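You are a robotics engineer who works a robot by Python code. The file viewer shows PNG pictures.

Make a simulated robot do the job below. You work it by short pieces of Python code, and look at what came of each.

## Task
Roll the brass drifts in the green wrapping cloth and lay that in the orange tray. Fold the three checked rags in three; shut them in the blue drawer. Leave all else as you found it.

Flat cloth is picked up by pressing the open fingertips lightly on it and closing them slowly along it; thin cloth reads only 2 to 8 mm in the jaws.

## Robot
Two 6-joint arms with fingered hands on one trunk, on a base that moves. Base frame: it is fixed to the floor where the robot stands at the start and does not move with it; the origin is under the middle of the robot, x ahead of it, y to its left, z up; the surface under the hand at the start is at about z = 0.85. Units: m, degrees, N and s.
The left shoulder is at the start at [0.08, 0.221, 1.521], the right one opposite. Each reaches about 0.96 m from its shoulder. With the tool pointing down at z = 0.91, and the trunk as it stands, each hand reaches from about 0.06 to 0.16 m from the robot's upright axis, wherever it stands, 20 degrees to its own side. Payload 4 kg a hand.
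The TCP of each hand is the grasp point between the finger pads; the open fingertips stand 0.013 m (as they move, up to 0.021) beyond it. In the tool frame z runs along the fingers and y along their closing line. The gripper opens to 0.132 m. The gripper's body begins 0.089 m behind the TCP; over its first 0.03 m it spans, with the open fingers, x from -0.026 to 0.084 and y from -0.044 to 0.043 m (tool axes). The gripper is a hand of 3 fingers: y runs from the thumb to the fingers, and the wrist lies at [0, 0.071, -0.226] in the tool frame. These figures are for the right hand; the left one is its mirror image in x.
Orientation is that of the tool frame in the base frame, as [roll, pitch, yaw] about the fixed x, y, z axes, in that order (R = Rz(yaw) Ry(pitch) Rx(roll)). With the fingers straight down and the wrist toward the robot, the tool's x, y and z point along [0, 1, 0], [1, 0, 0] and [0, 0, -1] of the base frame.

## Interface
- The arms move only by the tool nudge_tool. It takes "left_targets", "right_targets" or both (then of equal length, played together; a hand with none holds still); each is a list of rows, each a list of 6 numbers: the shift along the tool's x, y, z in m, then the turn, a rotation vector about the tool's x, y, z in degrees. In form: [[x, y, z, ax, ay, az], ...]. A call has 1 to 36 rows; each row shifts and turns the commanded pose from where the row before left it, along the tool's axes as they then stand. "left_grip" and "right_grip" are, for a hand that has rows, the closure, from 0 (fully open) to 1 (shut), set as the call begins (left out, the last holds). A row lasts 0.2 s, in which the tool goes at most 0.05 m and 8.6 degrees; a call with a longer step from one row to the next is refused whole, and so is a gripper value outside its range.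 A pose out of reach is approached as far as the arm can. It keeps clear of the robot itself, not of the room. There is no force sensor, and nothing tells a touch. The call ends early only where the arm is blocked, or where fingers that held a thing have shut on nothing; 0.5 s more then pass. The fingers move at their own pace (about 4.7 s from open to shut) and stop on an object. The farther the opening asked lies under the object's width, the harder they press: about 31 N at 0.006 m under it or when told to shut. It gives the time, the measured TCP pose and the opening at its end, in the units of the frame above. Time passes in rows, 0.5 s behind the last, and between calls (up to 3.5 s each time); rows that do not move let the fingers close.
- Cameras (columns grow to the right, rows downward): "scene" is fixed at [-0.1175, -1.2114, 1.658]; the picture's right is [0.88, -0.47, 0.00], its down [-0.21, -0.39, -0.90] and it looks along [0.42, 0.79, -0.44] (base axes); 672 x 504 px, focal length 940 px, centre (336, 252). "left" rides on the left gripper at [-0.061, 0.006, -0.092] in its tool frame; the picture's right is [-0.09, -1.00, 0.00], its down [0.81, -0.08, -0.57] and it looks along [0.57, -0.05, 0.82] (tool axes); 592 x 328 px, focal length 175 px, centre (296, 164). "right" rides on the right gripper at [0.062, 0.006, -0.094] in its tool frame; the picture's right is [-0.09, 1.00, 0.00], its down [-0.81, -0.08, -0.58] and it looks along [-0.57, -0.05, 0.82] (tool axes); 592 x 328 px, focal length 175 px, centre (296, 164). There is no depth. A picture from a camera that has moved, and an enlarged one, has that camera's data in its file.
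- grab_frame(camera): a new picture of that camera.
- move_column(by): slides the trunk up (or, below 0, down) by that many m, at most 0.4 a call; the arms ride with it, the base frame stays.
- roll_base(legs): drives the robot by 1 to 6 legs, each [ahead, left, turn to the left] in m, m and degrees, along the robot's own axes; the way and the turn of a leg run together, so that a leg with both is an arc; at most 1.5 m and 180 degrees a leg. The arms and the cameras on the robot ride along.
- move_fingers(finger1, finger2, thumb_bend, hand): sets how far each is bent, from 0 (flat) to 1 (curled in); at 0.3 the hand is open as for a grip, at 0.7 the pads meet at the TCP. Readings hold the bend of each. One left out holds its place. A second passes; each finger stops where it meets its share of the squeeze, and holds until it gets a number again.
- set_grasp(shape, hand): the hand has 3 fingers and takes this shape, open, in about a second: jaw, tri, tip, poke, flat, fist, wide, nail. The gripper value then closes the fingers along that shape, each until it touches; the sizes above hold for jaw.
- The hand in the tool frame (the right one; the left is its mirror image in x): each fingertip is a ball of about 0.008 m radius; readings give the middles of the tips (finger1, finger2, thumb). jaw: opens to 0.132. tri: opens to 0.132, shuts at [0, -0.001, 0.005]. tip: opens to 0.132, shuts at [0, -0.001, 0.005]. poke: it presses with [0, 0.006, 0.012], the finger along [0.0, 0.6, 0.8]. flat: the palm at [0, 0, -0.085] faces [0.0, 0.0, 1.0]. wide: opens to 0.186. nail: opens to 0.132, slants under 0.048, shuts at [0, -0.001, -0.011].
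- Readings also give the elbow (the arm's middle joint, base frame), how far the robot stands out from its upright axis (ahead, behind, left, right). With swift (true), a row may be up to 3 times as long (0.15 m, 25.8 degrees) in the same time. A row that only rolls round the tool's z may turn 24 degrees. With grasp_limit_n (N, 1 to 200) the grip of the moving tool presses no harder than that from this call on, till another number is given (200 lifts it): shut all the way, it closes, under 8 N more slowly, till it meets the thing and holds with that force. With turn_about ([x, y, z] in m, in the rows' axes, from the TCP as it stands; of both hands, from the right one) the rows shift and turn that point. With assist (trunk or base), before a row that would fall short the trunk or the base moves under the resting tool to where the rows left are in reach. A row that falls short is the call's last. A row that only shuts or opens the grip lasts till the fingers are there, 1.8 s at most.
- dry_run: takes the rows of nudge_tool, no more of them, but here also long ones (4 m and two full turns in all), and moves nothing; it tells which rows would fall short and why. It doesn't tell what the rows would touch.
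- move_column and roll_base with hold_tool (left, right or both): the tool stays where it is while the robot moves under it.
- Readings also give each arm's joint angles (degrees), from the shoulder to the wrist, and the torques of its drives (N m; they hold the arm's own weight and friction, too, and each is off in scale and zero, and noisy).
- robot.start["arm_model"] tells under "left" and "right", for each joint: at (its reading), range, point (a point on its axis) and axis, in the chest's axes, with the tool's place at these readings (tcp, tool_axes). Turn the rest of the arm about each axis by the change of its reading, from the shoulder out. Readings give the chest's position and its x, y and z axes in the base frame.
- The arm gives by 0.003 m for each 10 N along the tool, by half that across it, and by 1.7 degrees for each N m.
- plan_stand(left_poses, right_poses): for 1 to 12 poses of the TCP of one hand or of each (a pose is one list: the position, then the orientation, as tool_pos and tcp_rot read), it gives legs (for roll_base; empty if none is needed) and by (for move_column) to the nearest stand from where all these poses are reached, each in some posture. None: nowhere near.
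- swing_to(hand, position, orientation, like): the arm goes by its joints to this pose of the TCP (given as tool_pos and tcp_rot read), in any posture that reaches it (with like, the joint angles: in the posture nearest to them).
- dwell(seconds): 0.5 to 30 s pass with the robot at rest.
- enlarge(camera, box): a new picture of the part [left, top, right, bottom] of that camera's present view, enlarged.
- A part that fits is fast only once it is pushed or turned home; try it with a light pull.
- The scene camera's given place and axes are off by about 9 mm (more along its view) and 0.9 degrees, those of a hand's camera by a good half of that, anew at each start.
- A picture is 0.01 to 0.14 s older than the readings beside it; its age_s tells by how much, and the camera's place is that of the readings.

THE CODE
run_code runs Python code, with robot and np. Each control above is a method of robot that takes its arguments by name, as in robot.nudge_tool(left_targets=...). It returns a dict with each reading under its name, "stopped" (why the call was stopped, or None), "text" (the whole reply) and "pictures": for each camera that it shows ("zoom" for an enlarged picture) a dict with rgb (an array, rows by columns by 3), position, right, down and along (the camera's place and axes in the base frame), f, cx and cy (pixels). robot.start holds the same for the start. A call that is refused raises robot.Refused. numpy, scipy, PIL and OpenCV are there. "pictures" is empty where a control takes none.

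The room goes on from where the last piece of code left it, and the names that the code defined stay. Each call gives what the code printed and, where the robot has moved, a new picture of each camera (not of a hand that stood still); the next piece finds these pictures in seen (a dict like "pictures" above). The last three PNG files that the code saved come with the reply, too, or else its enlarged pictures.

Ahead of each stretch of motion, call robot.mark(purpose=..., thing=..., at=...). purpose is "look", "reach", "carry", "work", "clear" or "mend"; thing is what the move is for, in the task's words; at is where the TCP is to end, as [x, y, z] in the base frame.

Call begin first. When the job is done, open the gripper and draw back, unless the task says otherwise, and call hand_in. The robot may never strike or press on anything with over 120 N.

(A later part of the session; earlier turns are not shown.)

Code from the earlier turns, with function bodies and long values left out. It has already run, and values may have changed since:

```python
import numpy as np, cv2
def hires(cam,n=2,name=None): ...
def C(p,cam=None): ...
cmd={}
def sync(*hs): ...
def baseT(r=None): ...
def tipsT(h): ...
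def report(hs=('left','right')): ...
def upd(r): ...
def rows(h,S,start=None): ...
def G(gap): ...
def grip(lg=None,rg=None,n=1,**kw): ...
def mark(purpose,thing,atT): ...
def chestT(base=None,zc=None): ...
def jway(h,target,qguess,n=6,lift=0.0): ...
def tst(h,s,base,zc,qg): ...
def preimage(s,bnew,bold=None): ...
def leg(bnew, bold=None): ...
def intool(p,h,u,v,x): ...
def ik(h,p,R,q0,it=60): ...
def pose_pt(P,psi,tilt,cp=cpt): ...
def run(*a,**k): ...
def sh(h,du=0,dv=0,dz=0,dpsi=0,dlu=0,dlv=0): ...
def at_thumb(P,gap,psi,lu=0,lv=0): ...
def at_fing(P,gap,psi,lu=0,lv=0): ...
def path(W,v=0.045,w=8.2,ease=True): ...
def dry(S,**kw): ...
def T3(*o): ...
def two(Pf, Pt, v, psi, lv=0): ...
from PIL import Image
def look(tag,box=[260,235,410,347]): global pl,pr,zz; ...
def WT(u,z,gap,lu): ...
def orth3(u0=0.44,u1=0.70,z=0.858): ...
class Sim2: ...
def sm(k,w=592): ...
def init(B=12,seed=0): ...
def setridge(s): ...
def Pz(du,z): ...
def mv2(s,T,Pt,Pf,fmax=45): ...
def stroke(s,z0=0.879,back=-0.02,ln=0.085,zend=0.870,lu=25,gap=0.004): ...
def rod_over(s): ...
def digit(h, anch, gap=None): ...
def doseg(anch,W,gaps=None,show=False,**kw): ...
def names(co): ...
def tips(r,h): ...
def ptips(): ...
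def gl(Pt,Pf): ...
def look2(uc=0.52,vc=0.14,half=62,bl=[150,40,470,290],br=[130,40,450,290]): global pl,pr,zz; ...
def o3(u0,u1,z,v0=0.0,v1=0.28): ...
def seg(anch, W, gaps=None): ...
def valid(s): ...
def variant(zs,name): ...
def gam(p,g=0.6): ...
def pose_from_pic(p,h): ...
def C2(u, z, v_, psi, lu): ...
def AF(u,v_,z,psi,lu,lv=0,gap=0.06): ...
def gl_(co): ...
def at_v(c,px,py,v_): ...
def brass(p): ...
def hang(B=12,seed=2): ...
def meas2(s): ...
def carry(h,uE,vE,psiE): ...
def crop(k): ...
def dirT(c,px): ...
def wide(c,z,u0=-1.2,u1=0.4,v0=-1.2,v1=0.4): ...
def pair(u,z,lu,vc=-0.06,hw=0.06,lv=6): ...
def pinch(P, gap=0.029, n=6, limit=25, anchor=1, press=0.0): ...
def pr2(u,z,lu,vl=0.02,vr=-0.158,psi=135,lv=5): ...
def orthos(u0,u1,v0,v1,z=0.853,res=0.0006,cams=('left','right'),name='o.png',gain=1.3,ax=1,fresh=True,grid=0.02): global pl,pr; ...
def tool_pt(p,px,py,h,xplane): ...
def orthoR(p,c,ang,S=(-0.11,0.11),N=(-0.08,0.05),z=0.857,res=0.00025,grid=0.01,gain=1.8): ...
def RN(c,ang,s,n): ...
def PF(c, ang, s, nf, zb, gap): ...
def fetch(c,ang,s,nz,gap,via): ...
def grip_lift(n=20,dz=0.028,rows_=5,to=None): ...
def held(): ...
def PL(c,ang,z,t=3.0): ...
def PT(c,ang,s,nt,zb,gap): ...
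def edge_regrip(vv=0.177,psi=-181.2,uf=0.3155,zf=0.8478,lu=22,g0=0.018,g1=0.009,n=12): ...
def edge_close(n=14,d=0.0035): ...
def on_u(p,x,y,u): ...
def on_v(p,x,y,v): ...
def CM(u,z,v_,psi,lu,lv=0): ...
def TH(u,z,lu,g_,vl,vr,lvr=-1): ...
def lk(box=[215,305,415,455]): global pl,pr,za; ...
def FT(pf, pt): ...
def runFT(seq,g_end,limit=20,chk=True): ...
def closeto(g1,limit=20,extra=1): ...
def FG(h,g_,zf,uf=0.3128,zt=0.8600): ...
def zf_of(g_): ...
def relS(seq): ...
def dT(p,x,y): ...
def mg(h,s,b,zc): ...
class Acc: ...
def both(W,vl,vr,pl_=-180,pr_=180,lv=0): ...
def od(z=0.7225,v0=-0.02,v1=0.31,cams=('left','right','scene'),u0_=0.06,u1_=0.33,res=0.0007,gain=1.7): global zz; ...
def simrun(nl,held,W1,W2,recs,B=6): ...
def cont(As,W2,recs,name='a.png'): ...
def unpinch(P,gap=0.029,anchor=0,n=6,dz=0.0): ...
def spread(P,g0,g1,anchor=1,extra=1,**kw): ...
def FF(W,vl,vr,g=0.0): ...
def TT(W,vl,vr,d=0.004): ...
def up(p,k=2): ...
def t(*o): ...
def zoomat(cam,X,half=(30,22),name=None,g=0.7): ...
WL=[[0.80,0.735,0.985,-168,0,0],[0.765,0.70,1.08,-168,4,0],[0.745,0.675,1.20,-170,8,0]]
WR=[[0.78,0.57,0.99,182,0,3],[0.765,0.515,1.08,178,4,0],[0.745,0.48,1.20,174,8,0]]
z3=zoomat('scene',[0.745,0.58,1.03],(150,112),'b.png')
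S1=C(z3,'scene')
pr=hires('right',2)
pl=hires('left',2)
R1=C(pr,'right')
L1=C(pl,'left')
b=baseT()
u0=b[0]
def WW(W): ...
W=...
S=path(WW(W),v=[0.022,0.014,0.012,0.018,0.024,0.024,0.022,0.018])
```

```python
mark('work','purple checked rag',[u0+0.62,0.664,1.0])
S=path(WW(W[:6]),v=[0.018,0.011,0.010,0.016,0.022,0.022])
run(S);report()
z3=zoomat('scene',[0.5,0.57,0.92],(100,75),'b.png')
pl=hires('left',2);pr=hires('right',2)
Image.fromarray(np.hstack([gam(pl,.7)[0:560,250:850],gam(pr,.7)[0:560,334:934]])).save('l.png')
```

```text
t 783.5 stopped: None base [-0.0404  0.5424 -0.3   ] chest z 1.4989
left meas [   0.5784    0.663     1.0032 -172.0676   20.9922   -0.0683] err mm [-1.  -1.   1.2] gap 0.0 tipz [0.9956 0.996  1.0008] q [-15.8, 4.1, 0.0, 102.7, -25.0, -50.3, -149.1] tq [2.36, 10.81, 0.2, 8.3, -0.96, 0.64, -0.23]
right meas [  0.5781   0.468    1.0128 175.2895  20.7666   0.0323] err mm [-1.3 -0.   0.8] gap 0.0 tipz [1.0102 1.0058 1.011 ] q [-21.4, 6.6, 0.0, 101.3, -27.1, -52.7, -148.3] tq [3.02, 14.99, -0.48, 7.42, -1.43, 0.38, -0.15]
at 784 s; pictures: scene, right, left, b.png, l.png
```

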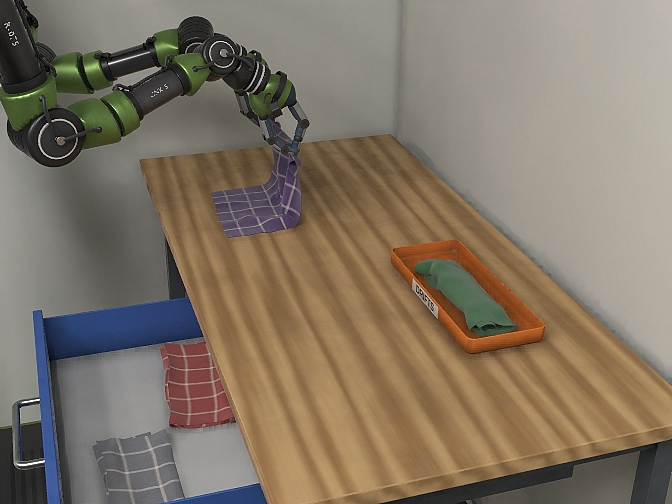

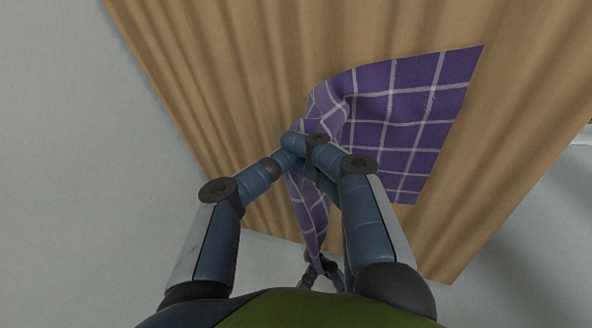

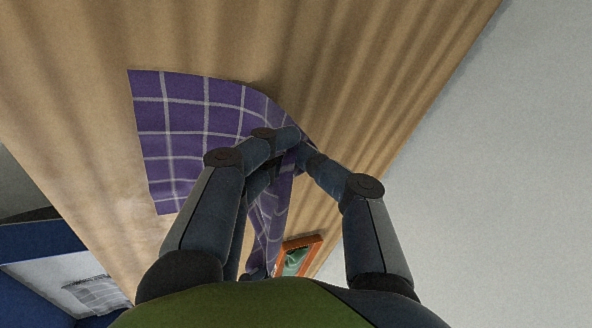

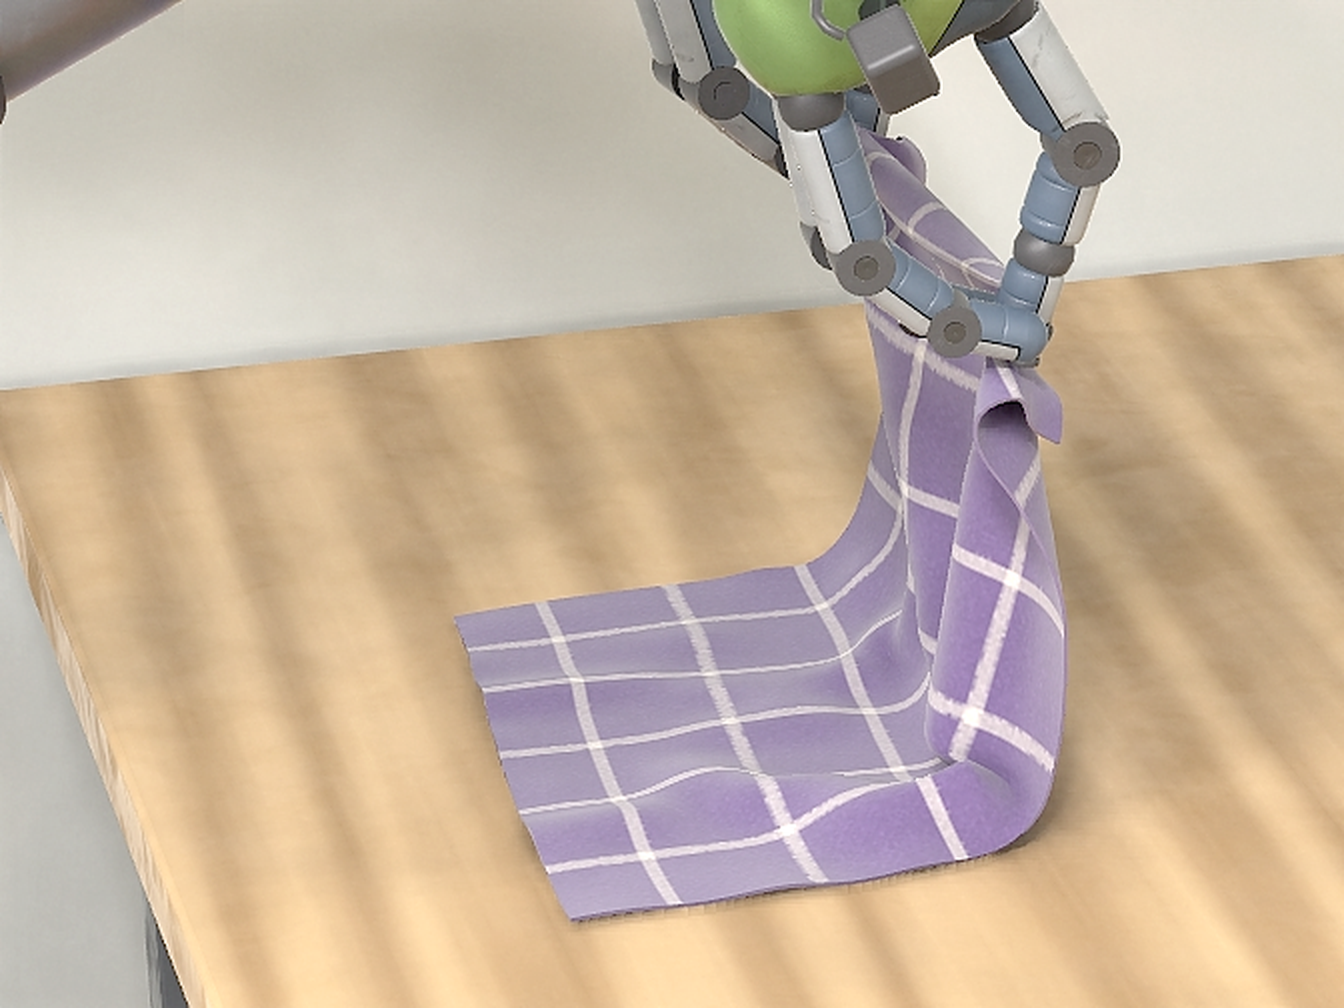

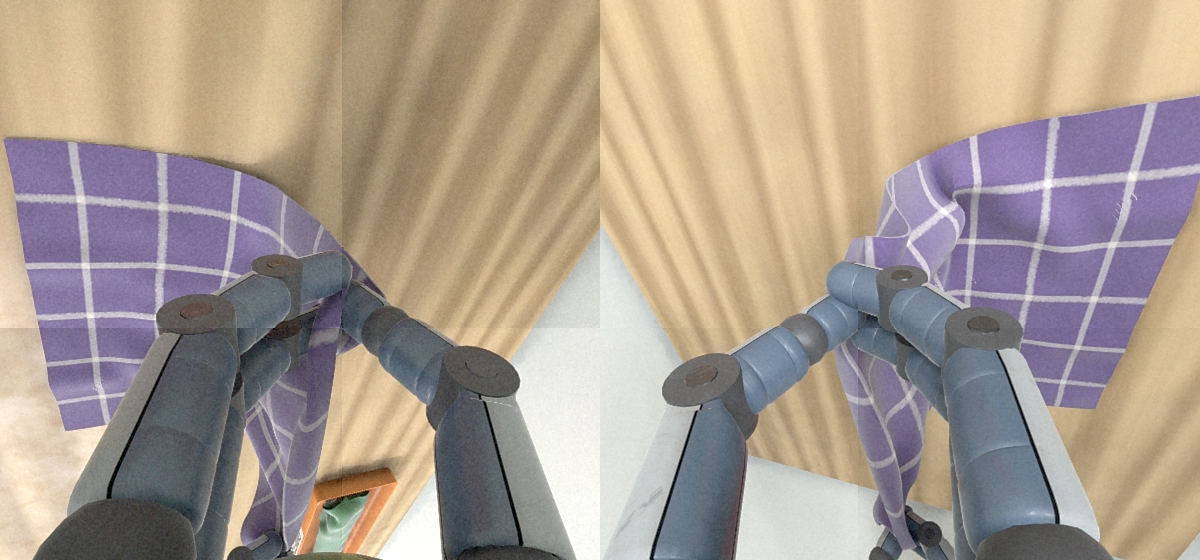

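```python
zz=z3
orthos(0.36,0.66,0.40,0.74,z=0.852,res=0.0007,cams=('left','right','scene'),fresh=False,gain=1.5)
z1=zoomat('left',[0.575,0.56,0.99],(110,62),'l.png');z2=zoomat('right',[0.575,0.57,0.99],(110,62),'r.png')
```

```text
at 784 s; pictures: o.png, l.png, r.png
```

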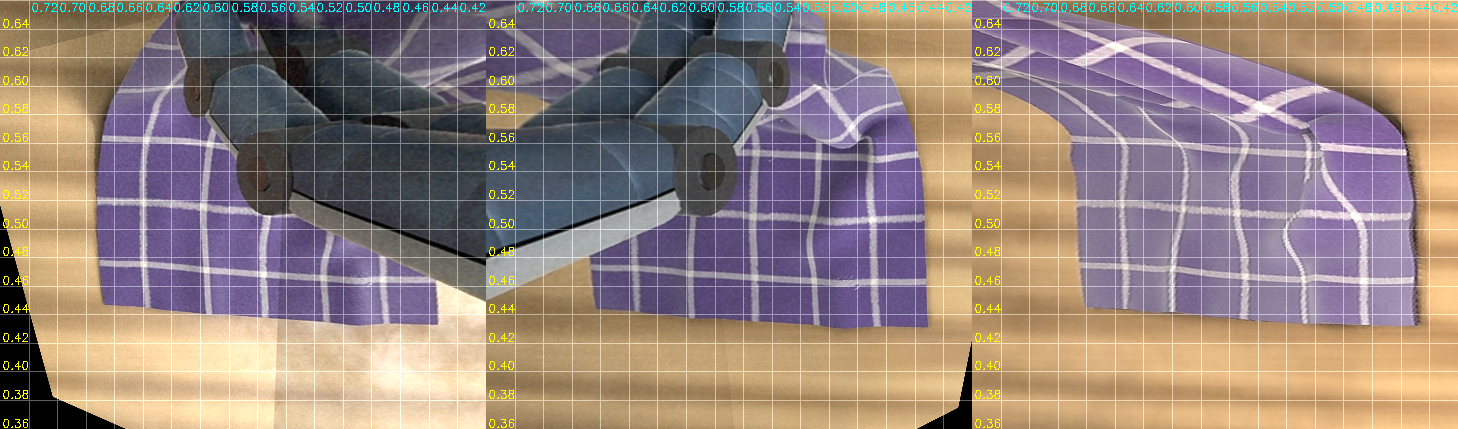

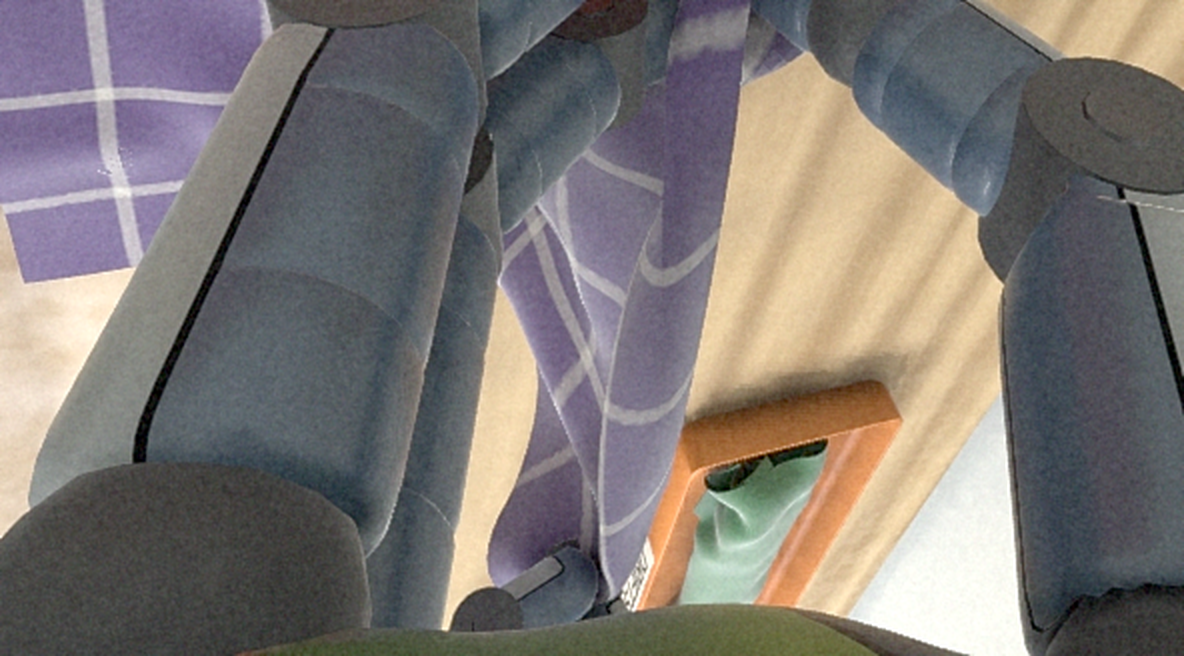

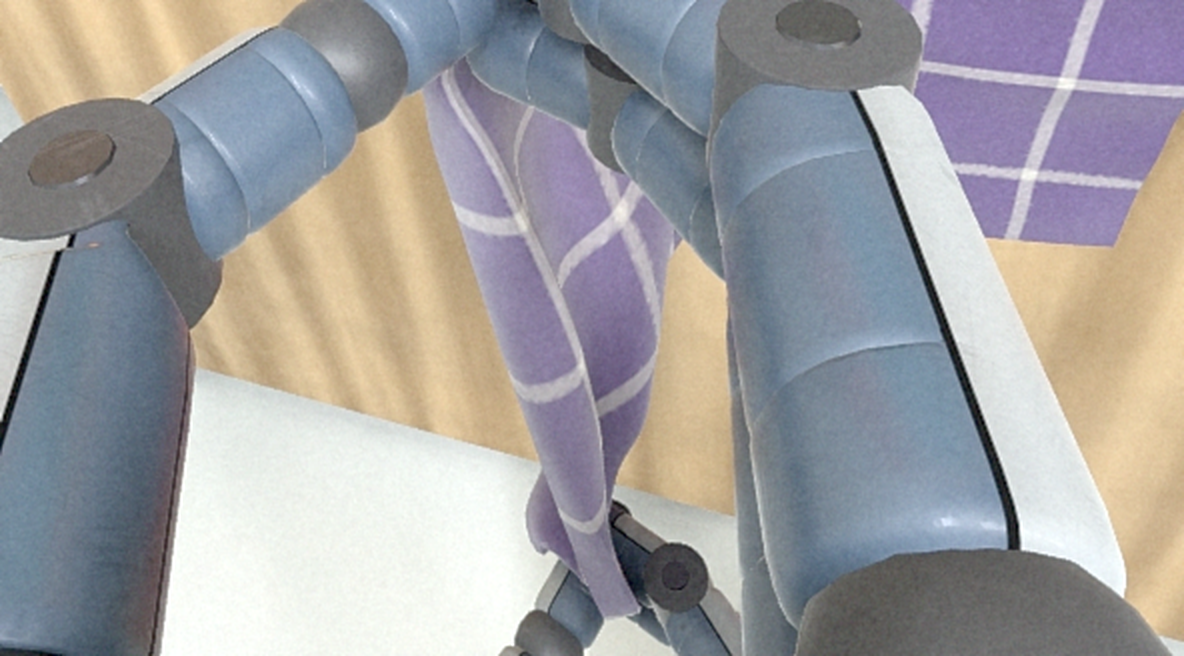

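```python
mark('work','purple checked rag',[0.78,0.664,0.885])
S=path(WW([(0.69,0.95,25,-0.006),(0.752,0.895,28,-0.002)]),v=[0.022,0.018])
if dry(S):
    run(S)
    upd(robot.roll_base(legs=[leg([0.035,0.5424,-0.3])]));sync();report()
z3=zoomat('scene',[0.65,0.55,0.87],(110,82),'b.png')
pl=hires('left',2);pr=hires('right',2)
Image.fromarray(np.hstack([gam(pl,.7)[0:560,150:850],gam(pr,.7)[0:560,334:1034]])).save('l.png')
```

```text
left n 10 margins [23, 25, 27, 29, 32, 35, 40, 45, 53, 53] qend [ -12.   23.   55.  -56.  -20. -114.] max dq [0. 3. 6. 7. 4. 8.] elbow/wrist max u,v [0.22 0.74 0.54 0.65]
right n 10 margins [25, 27, 29, 32, 35, 39, 44, 50, 51, 47] qend [ -17.   27.   49.  -63.  -21. -108.] max dq [1. 3. 7. 8. 4. 9.] elbow/wrist max u,v [0.24 0.38 0.55 0.47]
every row is in reach
t 788.2 stopped: None base [ 0.0358  0.5461 -0.6   ] chest z 1.4989
left meas [   0.7859    0.6626    0.8946 -171.8593   28.038     0.0174] err mm [0. 0. 0.] gap 0.0 tipz [0.8867 0.8875 0.8928] q [-12.3, 23.3, 0.0, 54.8, -57.2, -20.2, -113.2] tq [2.72, 17.67, 0.2, 7.88, -0.58, 0.1, -0.21]
right meas [  0.7856   0.4681   0.8958 174.8265  28.0863  -0.1391] err mm [0. 0. 0.] gap 0.0 tipz [0.8933 0.8887 0.8944] q [-17.3, 25.9, 0.0, 50.9, -63.3, -21.4, -107.9] tq [3.63, 23.8, 0.22, 7.23, -0.75, -0.12, -0.09]
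at 788 s; pictures: scene, right, left, b.png, l.png
```

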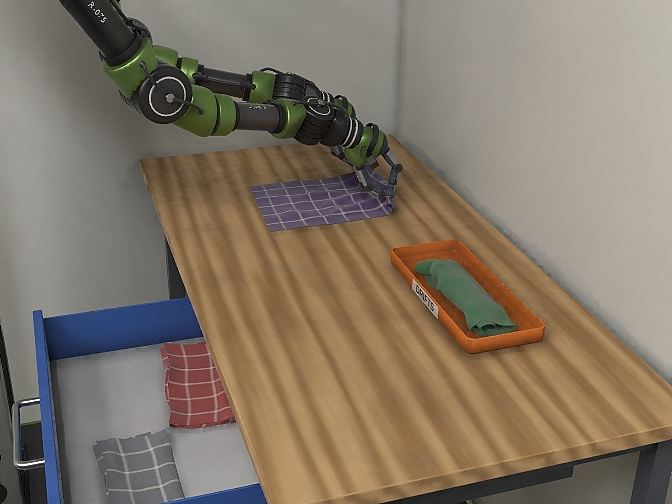

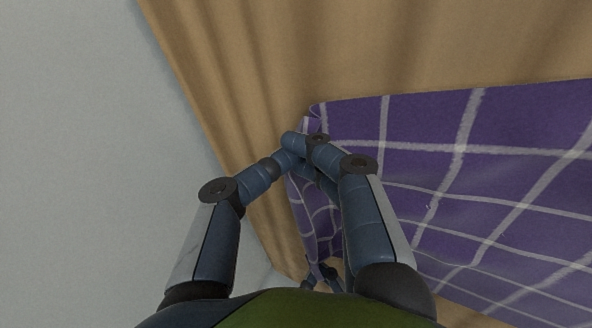

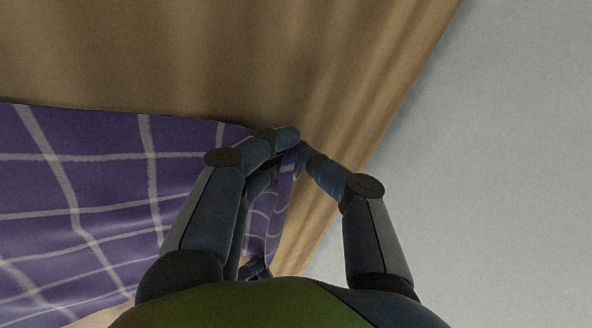

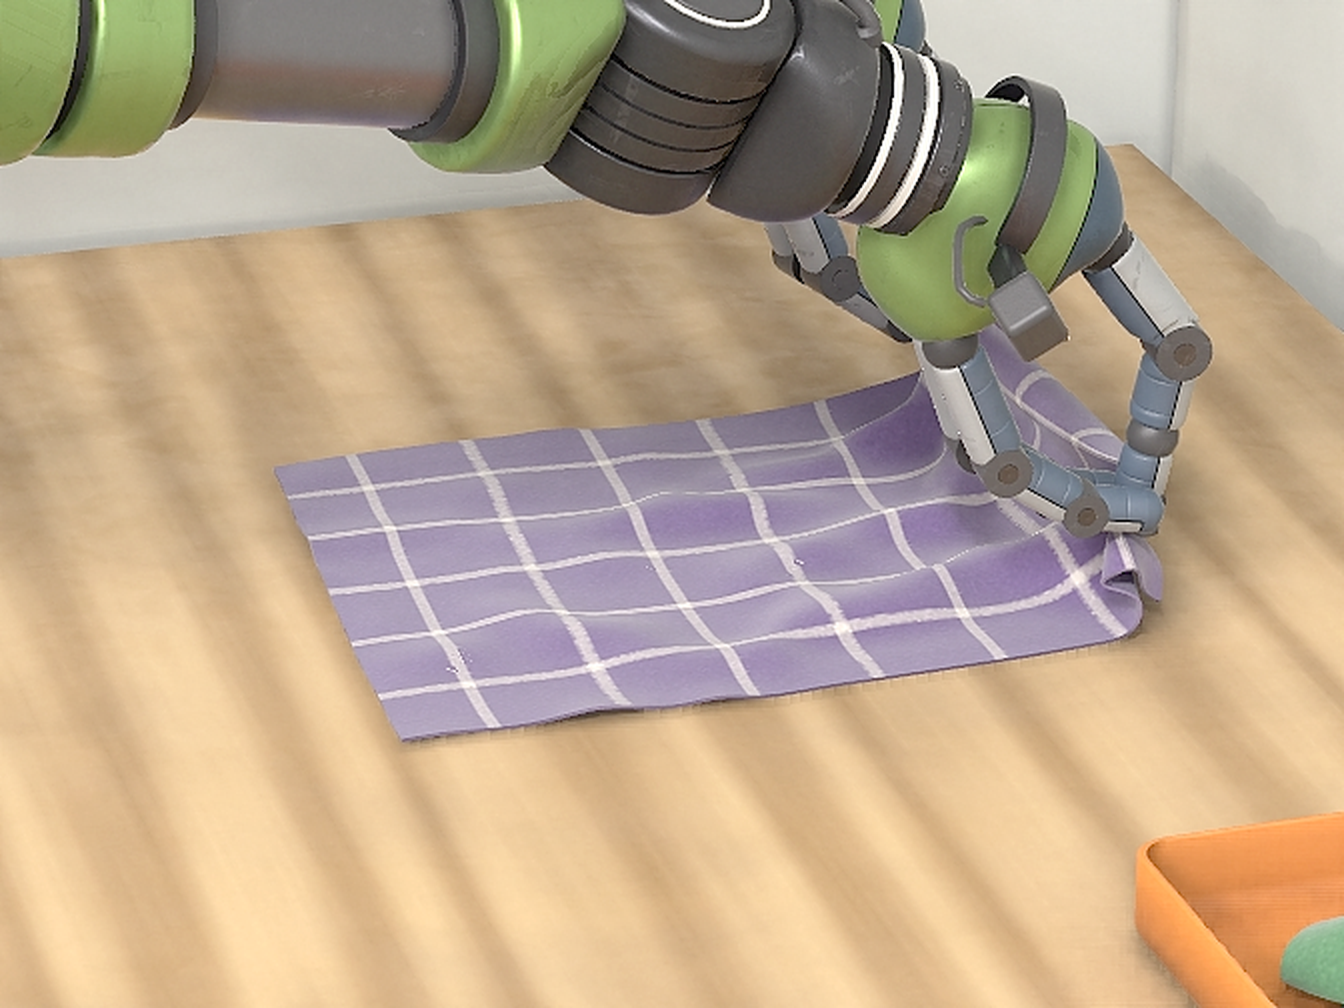

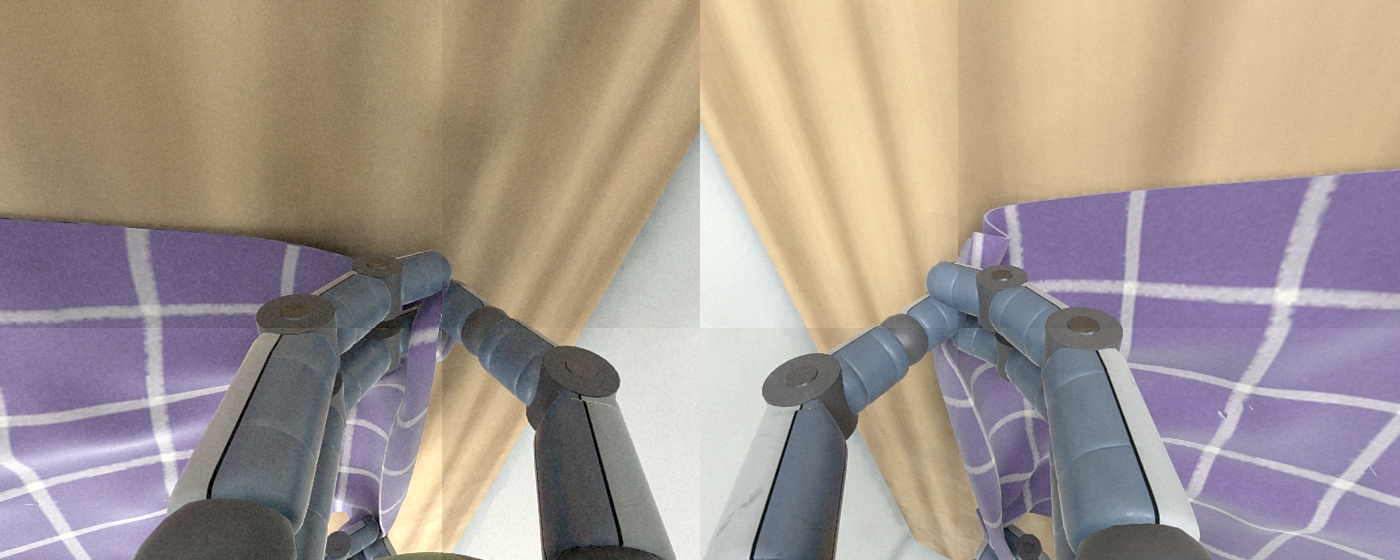

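```python
WL=[[0.803,0.664,0.881,-172,28,0],[0.808,0.665,0.874,-172,27,0]]
WR=[[0.802,0.468,0.881,175,28,0],[0.807,0.467,0.874,175,27,0]]
S=path({'left':WL,'right':WR},v=[0.010,0.006])
if dry(S):
    run(S)
    mark('clear','purple checked rag',[0.80,0.665,0.93])
    unpinch(['left','right'],gap=0.028,anchor=1,n=6,dz=0.003)
    report()
z3=zoomat('scene',[0.75,0.55,0.87],(70,52),'b.png')
z1=zoomat('left',cmd['left'],(100,56),'l.png');z2=zoomat('right',cmd['right'],(100,56),'r.png')
```

```text
left n 5 margins [52, 47, 43, 40, 38] qend [-11.  30.  40. -73. -17. -96.] max dq [0. 2. 4. 6. 1. 7.] elbow/wrist max u,v [0.34 0.73 0.64 0.66]
right n 5 margins [46, 41, 36, 31, 29] qend [-16.  35.  31. -87. -18. -83.] max dq [0. 3. 6. 8. 1. 9.] elbow/wrist max u,v [0.36 0.39 0.64 0.47]
every row is in reach
t 791.7 stopped: None base [ 0.0356  0.546  -0.6   ] chest z 1.4989
left meas [   0.8236    0.6668    0.8745 -172.0228   26.6884    0.286 ] err mm [ 1.7 -0.2 -2.5] gap 0.028 tipz [0.8597 0.8614 0.8804] q [-11.1, 35.7, 0.0, 31.0, -86.9, -15.7, -82.7] tq [0.6, 20.68, 0.12, 7.17, -0.19, 0.03, -0.01]
right meas [  0.8234   0.466    0.8756 174.9499  26.9908   0.0108] err mm [ 2.4  0.3 -1.4] gap 0.0281 tipz [0.8607 0.861  0.8829] q [-15.8, 41.7, 0.0, 19.7, -104.4, -18.1, -64.7] tq [0.86, 27.46, -1.2, 6.91, -0.18, -0.27, 0.03]
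at 792 s; pictures: scene, right, left, b.png, l.png, r.png
```

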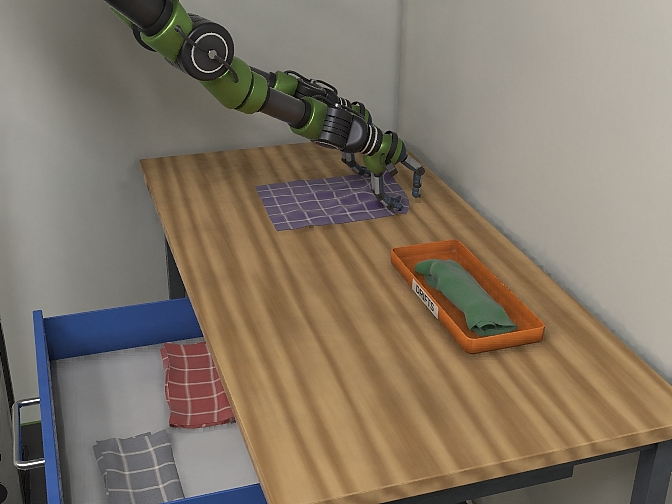

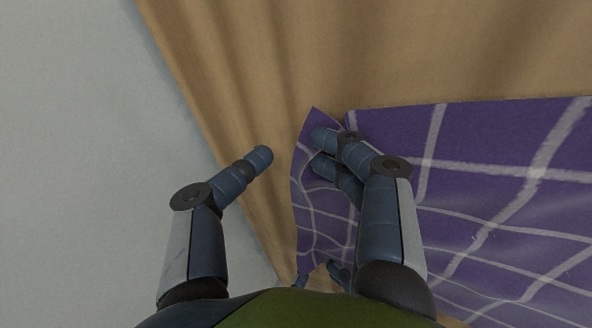

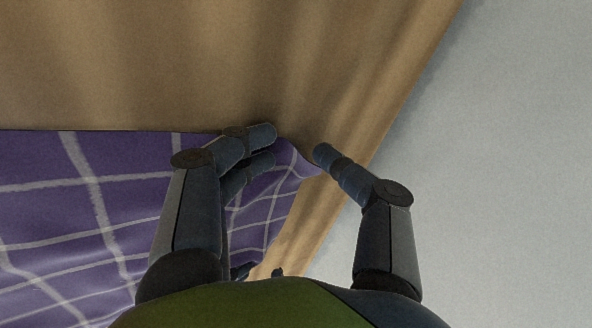

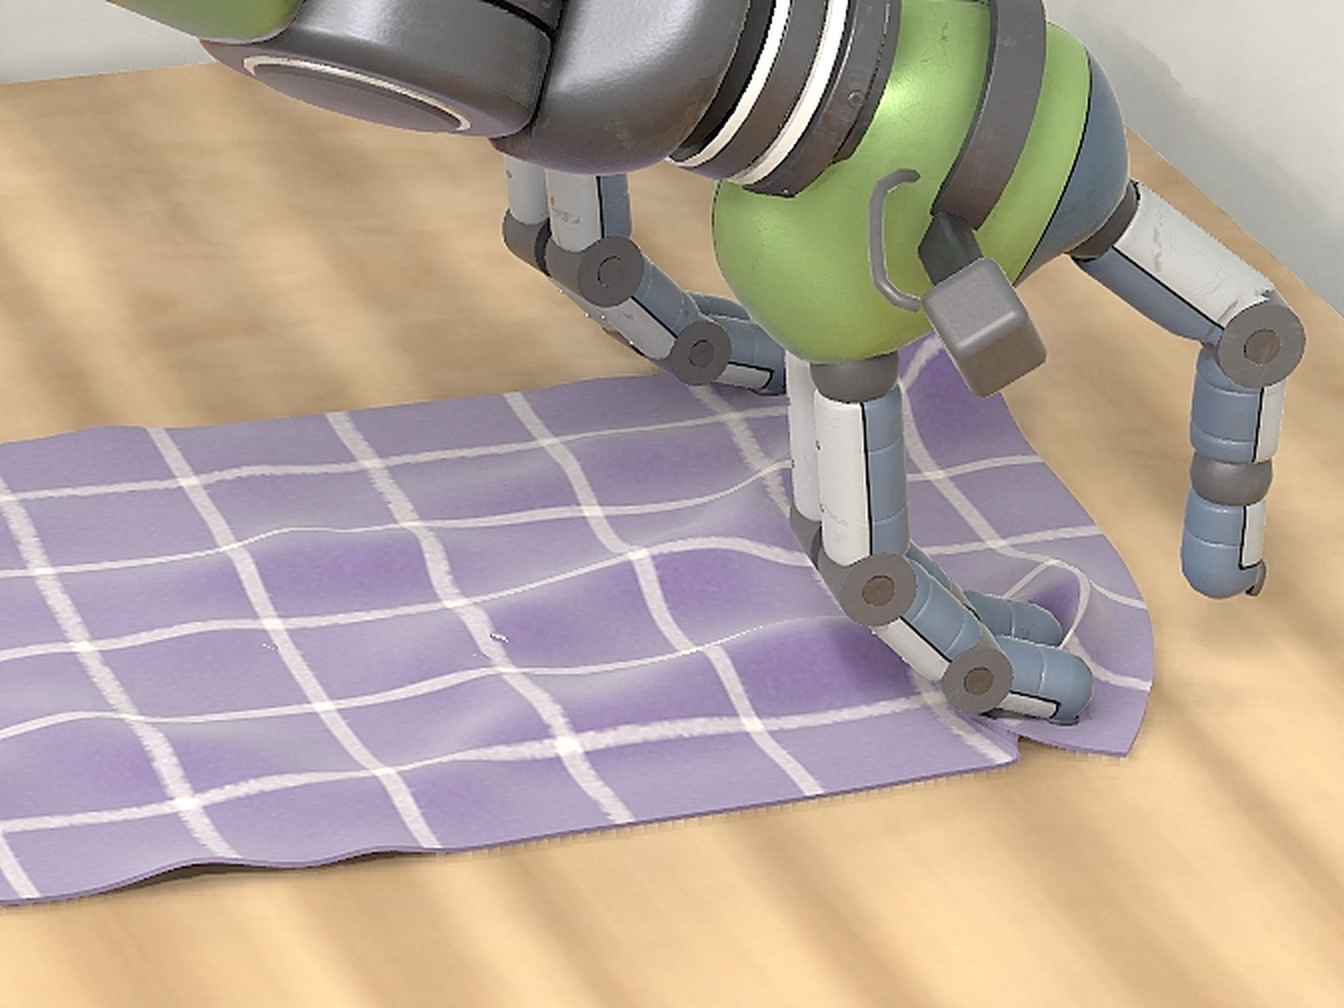

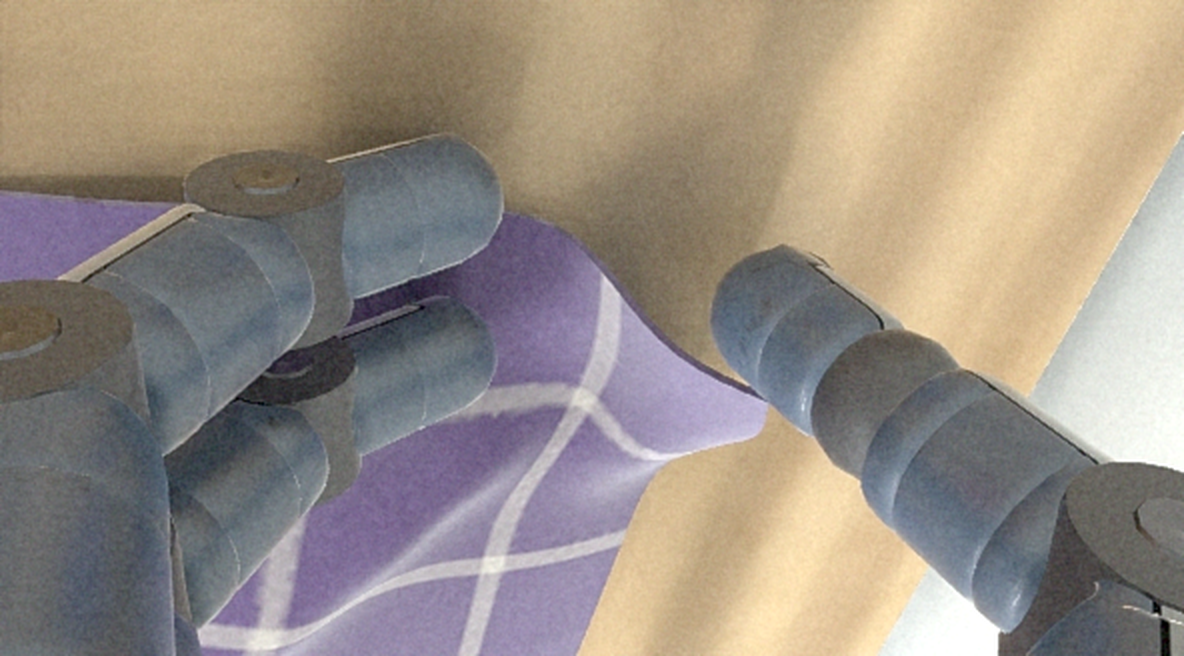

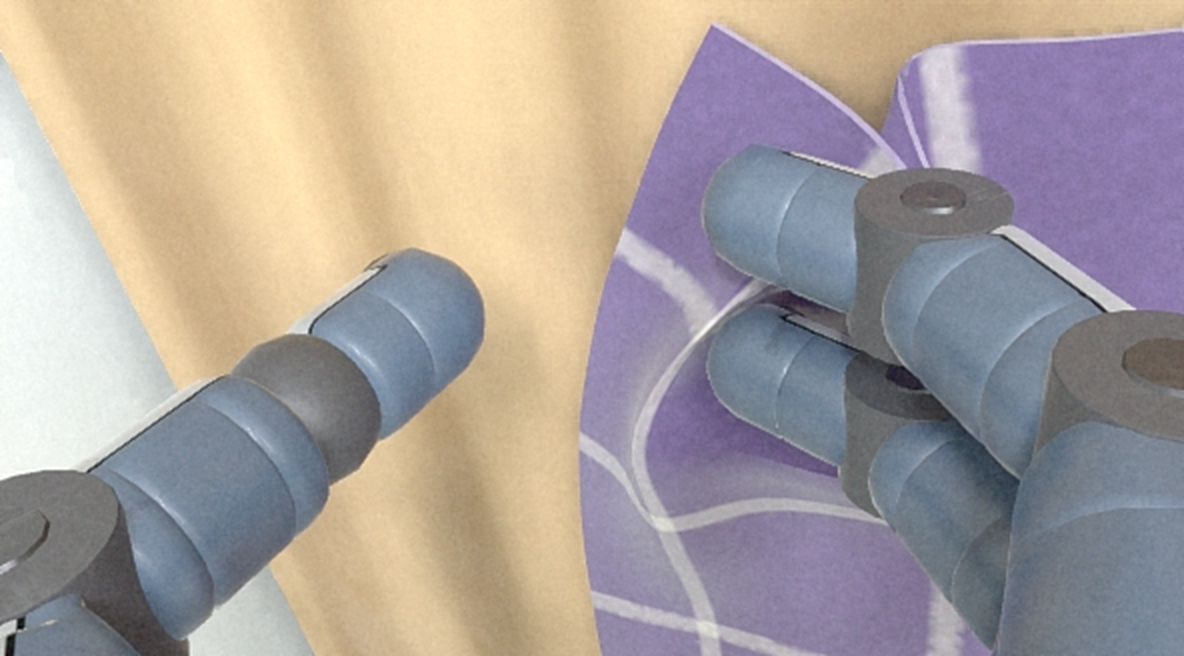

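```python
zz=zoomat('scene',[0.66,0.55,0.85],(90,67))
orthos(0.48,0.86,0.40,0.72,z=0.852,res=0.0005,cams=('scene',),fresh=False,gain=1.4)
```

```text
at 792 s; pictures: o.png
```

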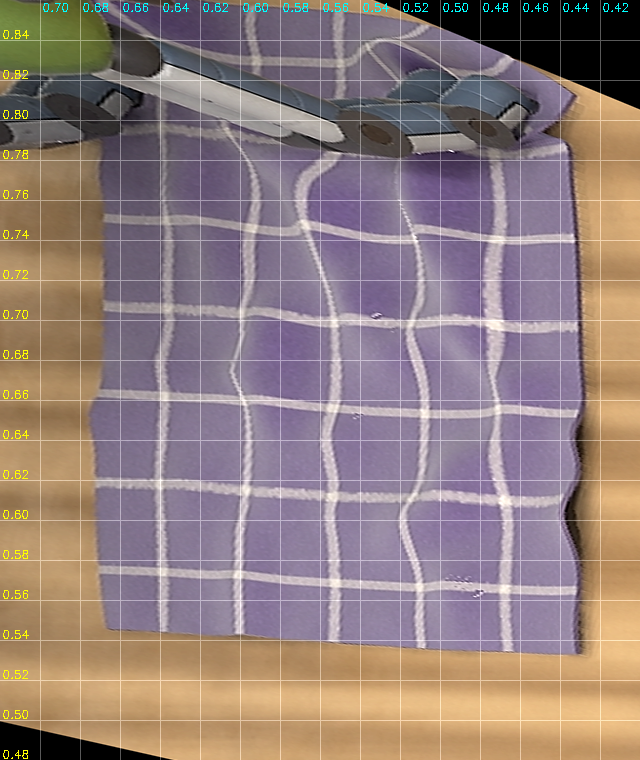

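```python
WL=[[0.818,0.667,0.895,-172,25,0],[0.76,0.66,0.935,-175,16,0],[0.651,0.646,0.925,-180,0,0]]
WR=[[0.818,0.466,0.897,175,25,0],[0.755,0.462,0.935,176,16,0],[0.642,0.457,0.925,178,0,0]]
S=path({'left':WL,'right':WR},v=[0.014,0.035,0.04])
if dry(S):
    mark('reach','purple checked rag',[0.651,0.646,0.863])
    run(S);report()
zz=zoomat('scene',[0.70,0.55,0.85],(100,75),'b.png')
orthos(0.50,0.90,0.40,0.72,z=0.852,res=0.0006,cams=('left','right','scene'),gain=1.5)
```

```text
left n 8 margins [35, 41, 35, 23, 17, 13, 10, 9] qend [ -14.   15.   83.  -11.  -59. -163.] max dq [ 1.  4. 13. 22.  8. 23.] elbow/wrist max u,v [0.35 0.73 0.66 0.66]
right n 8 margins [24, 33, 39, 27, 21, 17, 14, 13] qend [ -17.   15.   82.  -14.  -59. -159.] max dq [ 0.  6. 16. 28.  9. 29.] elbow/wrist max u,v [0.37 0.39 0.66 0.47]
every row is in reach
t 794.4 stopped: None base [ 0.0356  0.546  -0.6   ] chest z 1.4989
left meas [   0.6512    0.6464    0.9249 -180.0001   -0.1      -0.1   ] err mm [ 0.2  0.4 -0.1] gap 0.0281 tipz [0.9201 0.9206 0.9204] q [-14.0, 14.6, 0.0, 82.8, -10.7, -58.7, -163.3] tq [1.23, 15.58, 0.35, 7.93, 0.01, 0.67, -0.06]
right meas [  0.6422   0.4565   0.9252 177.8998  -0.2035  -0.0926] err mm [ 0.2 -0.5  0.2] gap 0.0276 tipz [0.9207 0.9196 0.9217] q [-17.1, 14.5, 0.0, 83.0, -14.0, -59.9, -158.3] tq [0.86, 19.09, -0.46, 7.09, -0.12, 0.55, -0.04]
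at 794 s; pictures: scene, right, left, b.png, o.png
```

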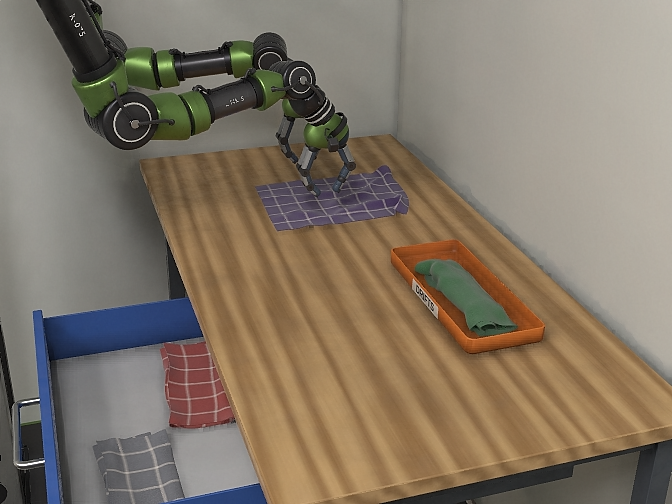

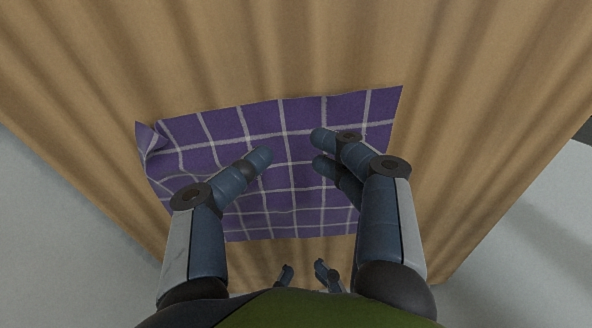

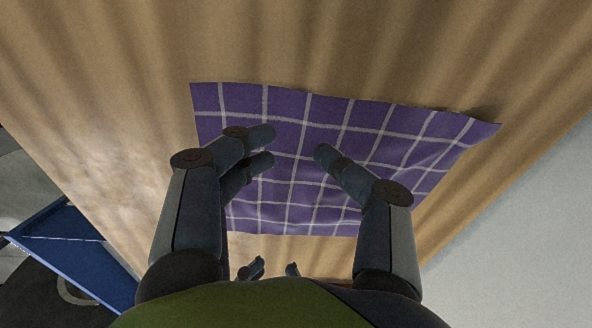

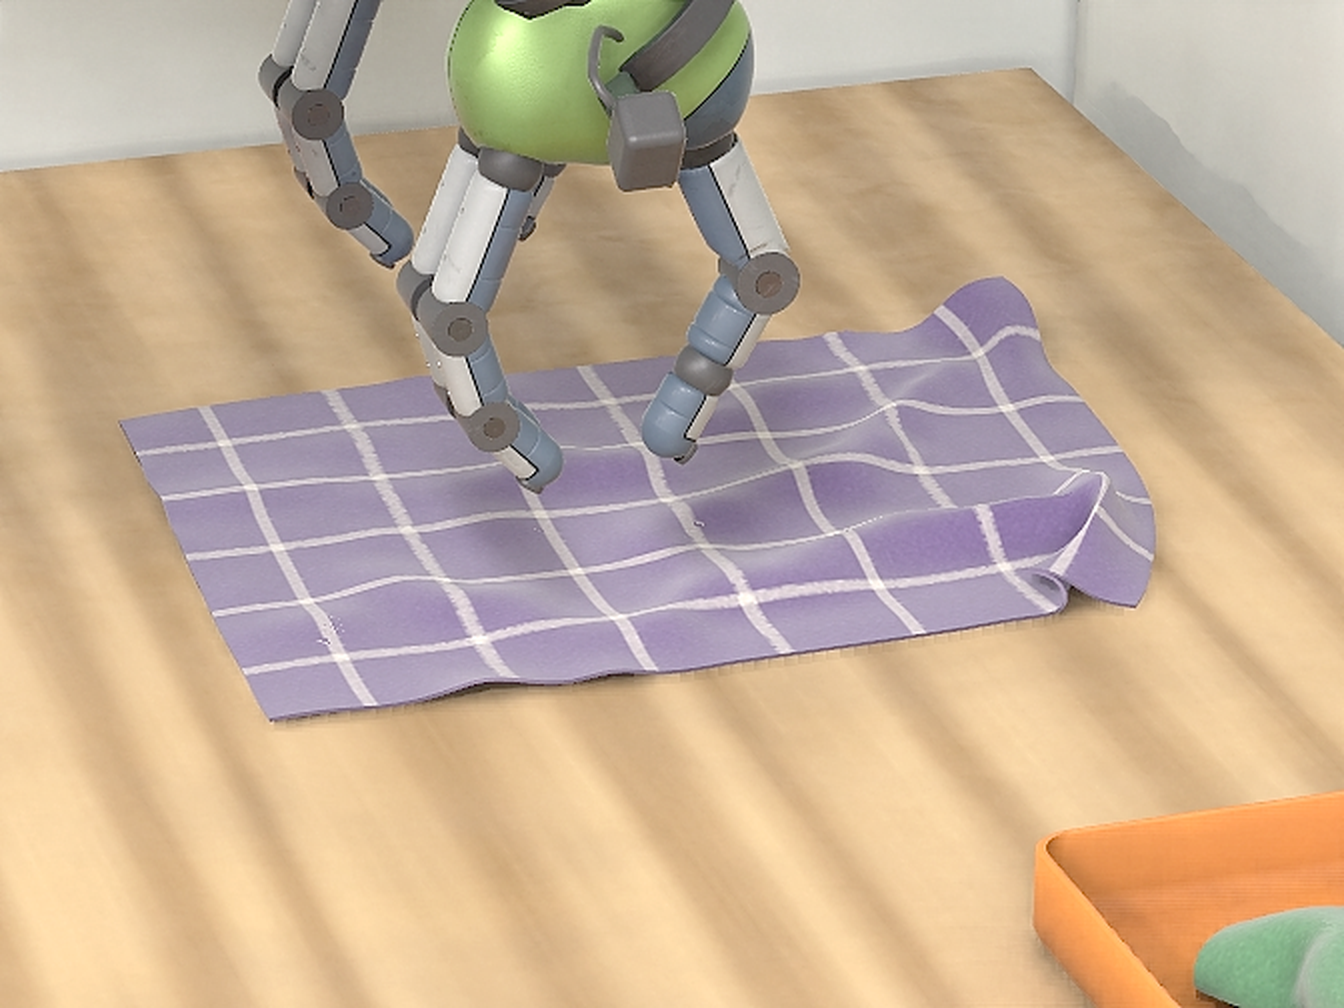

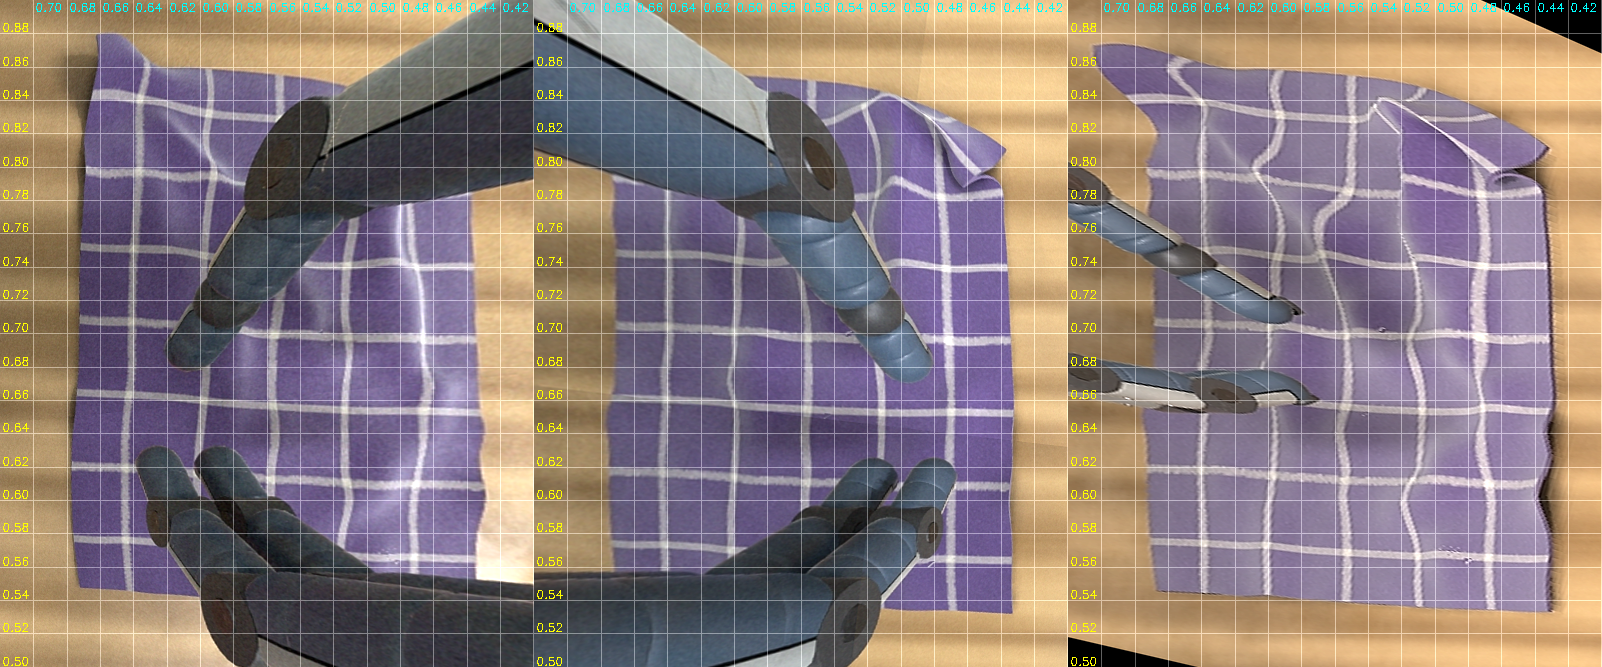

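```python
PL=np.array([0.6535,0.6525,0.863,-180,0,0]);PR=np.array([0.642,0.4565,0.863,178,0,0])
run(path({'left':[PL+[0,0,.012,0,0,0],PL],'right':[PR+[0,0,.012,0,0,0],PR]},v=[0.025,0.006]))
ptips()
mark('work','purple checked rag',PL)
pinch(['left','right'],gap=0.028,n=7,anchor=0.5)
report()
run(path({'left':[sh('left',dz=0.008),sh('left',dv=-0.001,dz=0.045,du=0.004)],'right':[sh('right',dz=0.008),sh('right',dv=0.001,dz=0.045,du=0.004)]},v=[0.006,0.015]))
report()
zz=zoomat('scene',[0.68,0.55,0.87],(100,75),'b.png')
z1=zoomat('left',cmd['left'],(100,56),'l.png');z2=zoomat('right',cmd['right'],(100,56),'r.png')
```

```text
left fingers [0.6315 0.6537 0.8605] thumb [0.6759 0.6532 0.8606]
right fingers [0.6211 0.4575 0.8599] thumb [0.6658 0.455  0.8616]
t 799.5 stopped: None base [ 0.0356  0.546  -0.6   ] chest z 1.4989
left meas [   0.6541    0.6537    0.8653 -179.9       0.0002   -0.1   ] err mm [0.6 1.2 2.3] gap 0.0 tipz [0.8603 0.86   0.8615] q [-13.1, 15.5, 0.0, 71.5, -11.5, -48.2, -161.9] tq [0.76, 13.17, 0.15, 6.6, 0.01, 0.36, -0.05]
right meas [  0.6435   0.4562   0.8658 177.9     -0.       0.    ] err mm [ 1.5 -0.3  2.8] gap 0.0 tipz [0.8603 0.8598 0.8612] q [-17.0, 15.4, 0.0, 71.8, -15.8, -49.7, -155.1] tq [0.53, 15.87, -0.29, 5.07, 0.02, 0.13, -0.04]
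t 801.6 stopped: None base [ 0.0356  0.546  -0.6   ] chest z 1.4989
left meas [   0.6577    0.6524    0.9083 -180.0001   -0.1      -0.1   ] err mm [0.2 0.9 0.3] gap 0.0 tipz [0.903  0.903  0.9045] q [-13.1, 15.4, 0.0, 79.0, -10.4, -55.5, -163.6] tq [1.04, 15.38, 0.18, 8.29, -0.09, 0.66, -0.09]
right meas [  0.6465   0.4573   0.9079 177.8998  -0.2035  -0.0926] err mm [ 0.5 -0.2 -0.1] gap 0.0 tipz [0.9024 0.9025 0.9029] q [-17.1, 15.2, 0.0, 79.2, -14.4, -56.9, -157.4] tq [0.27, 20.0, -0.88, 7.52, -0.28, 0.38, 0.13]
at 802 s; pictures: scene, right, left, b.png, l.png, r.png
```

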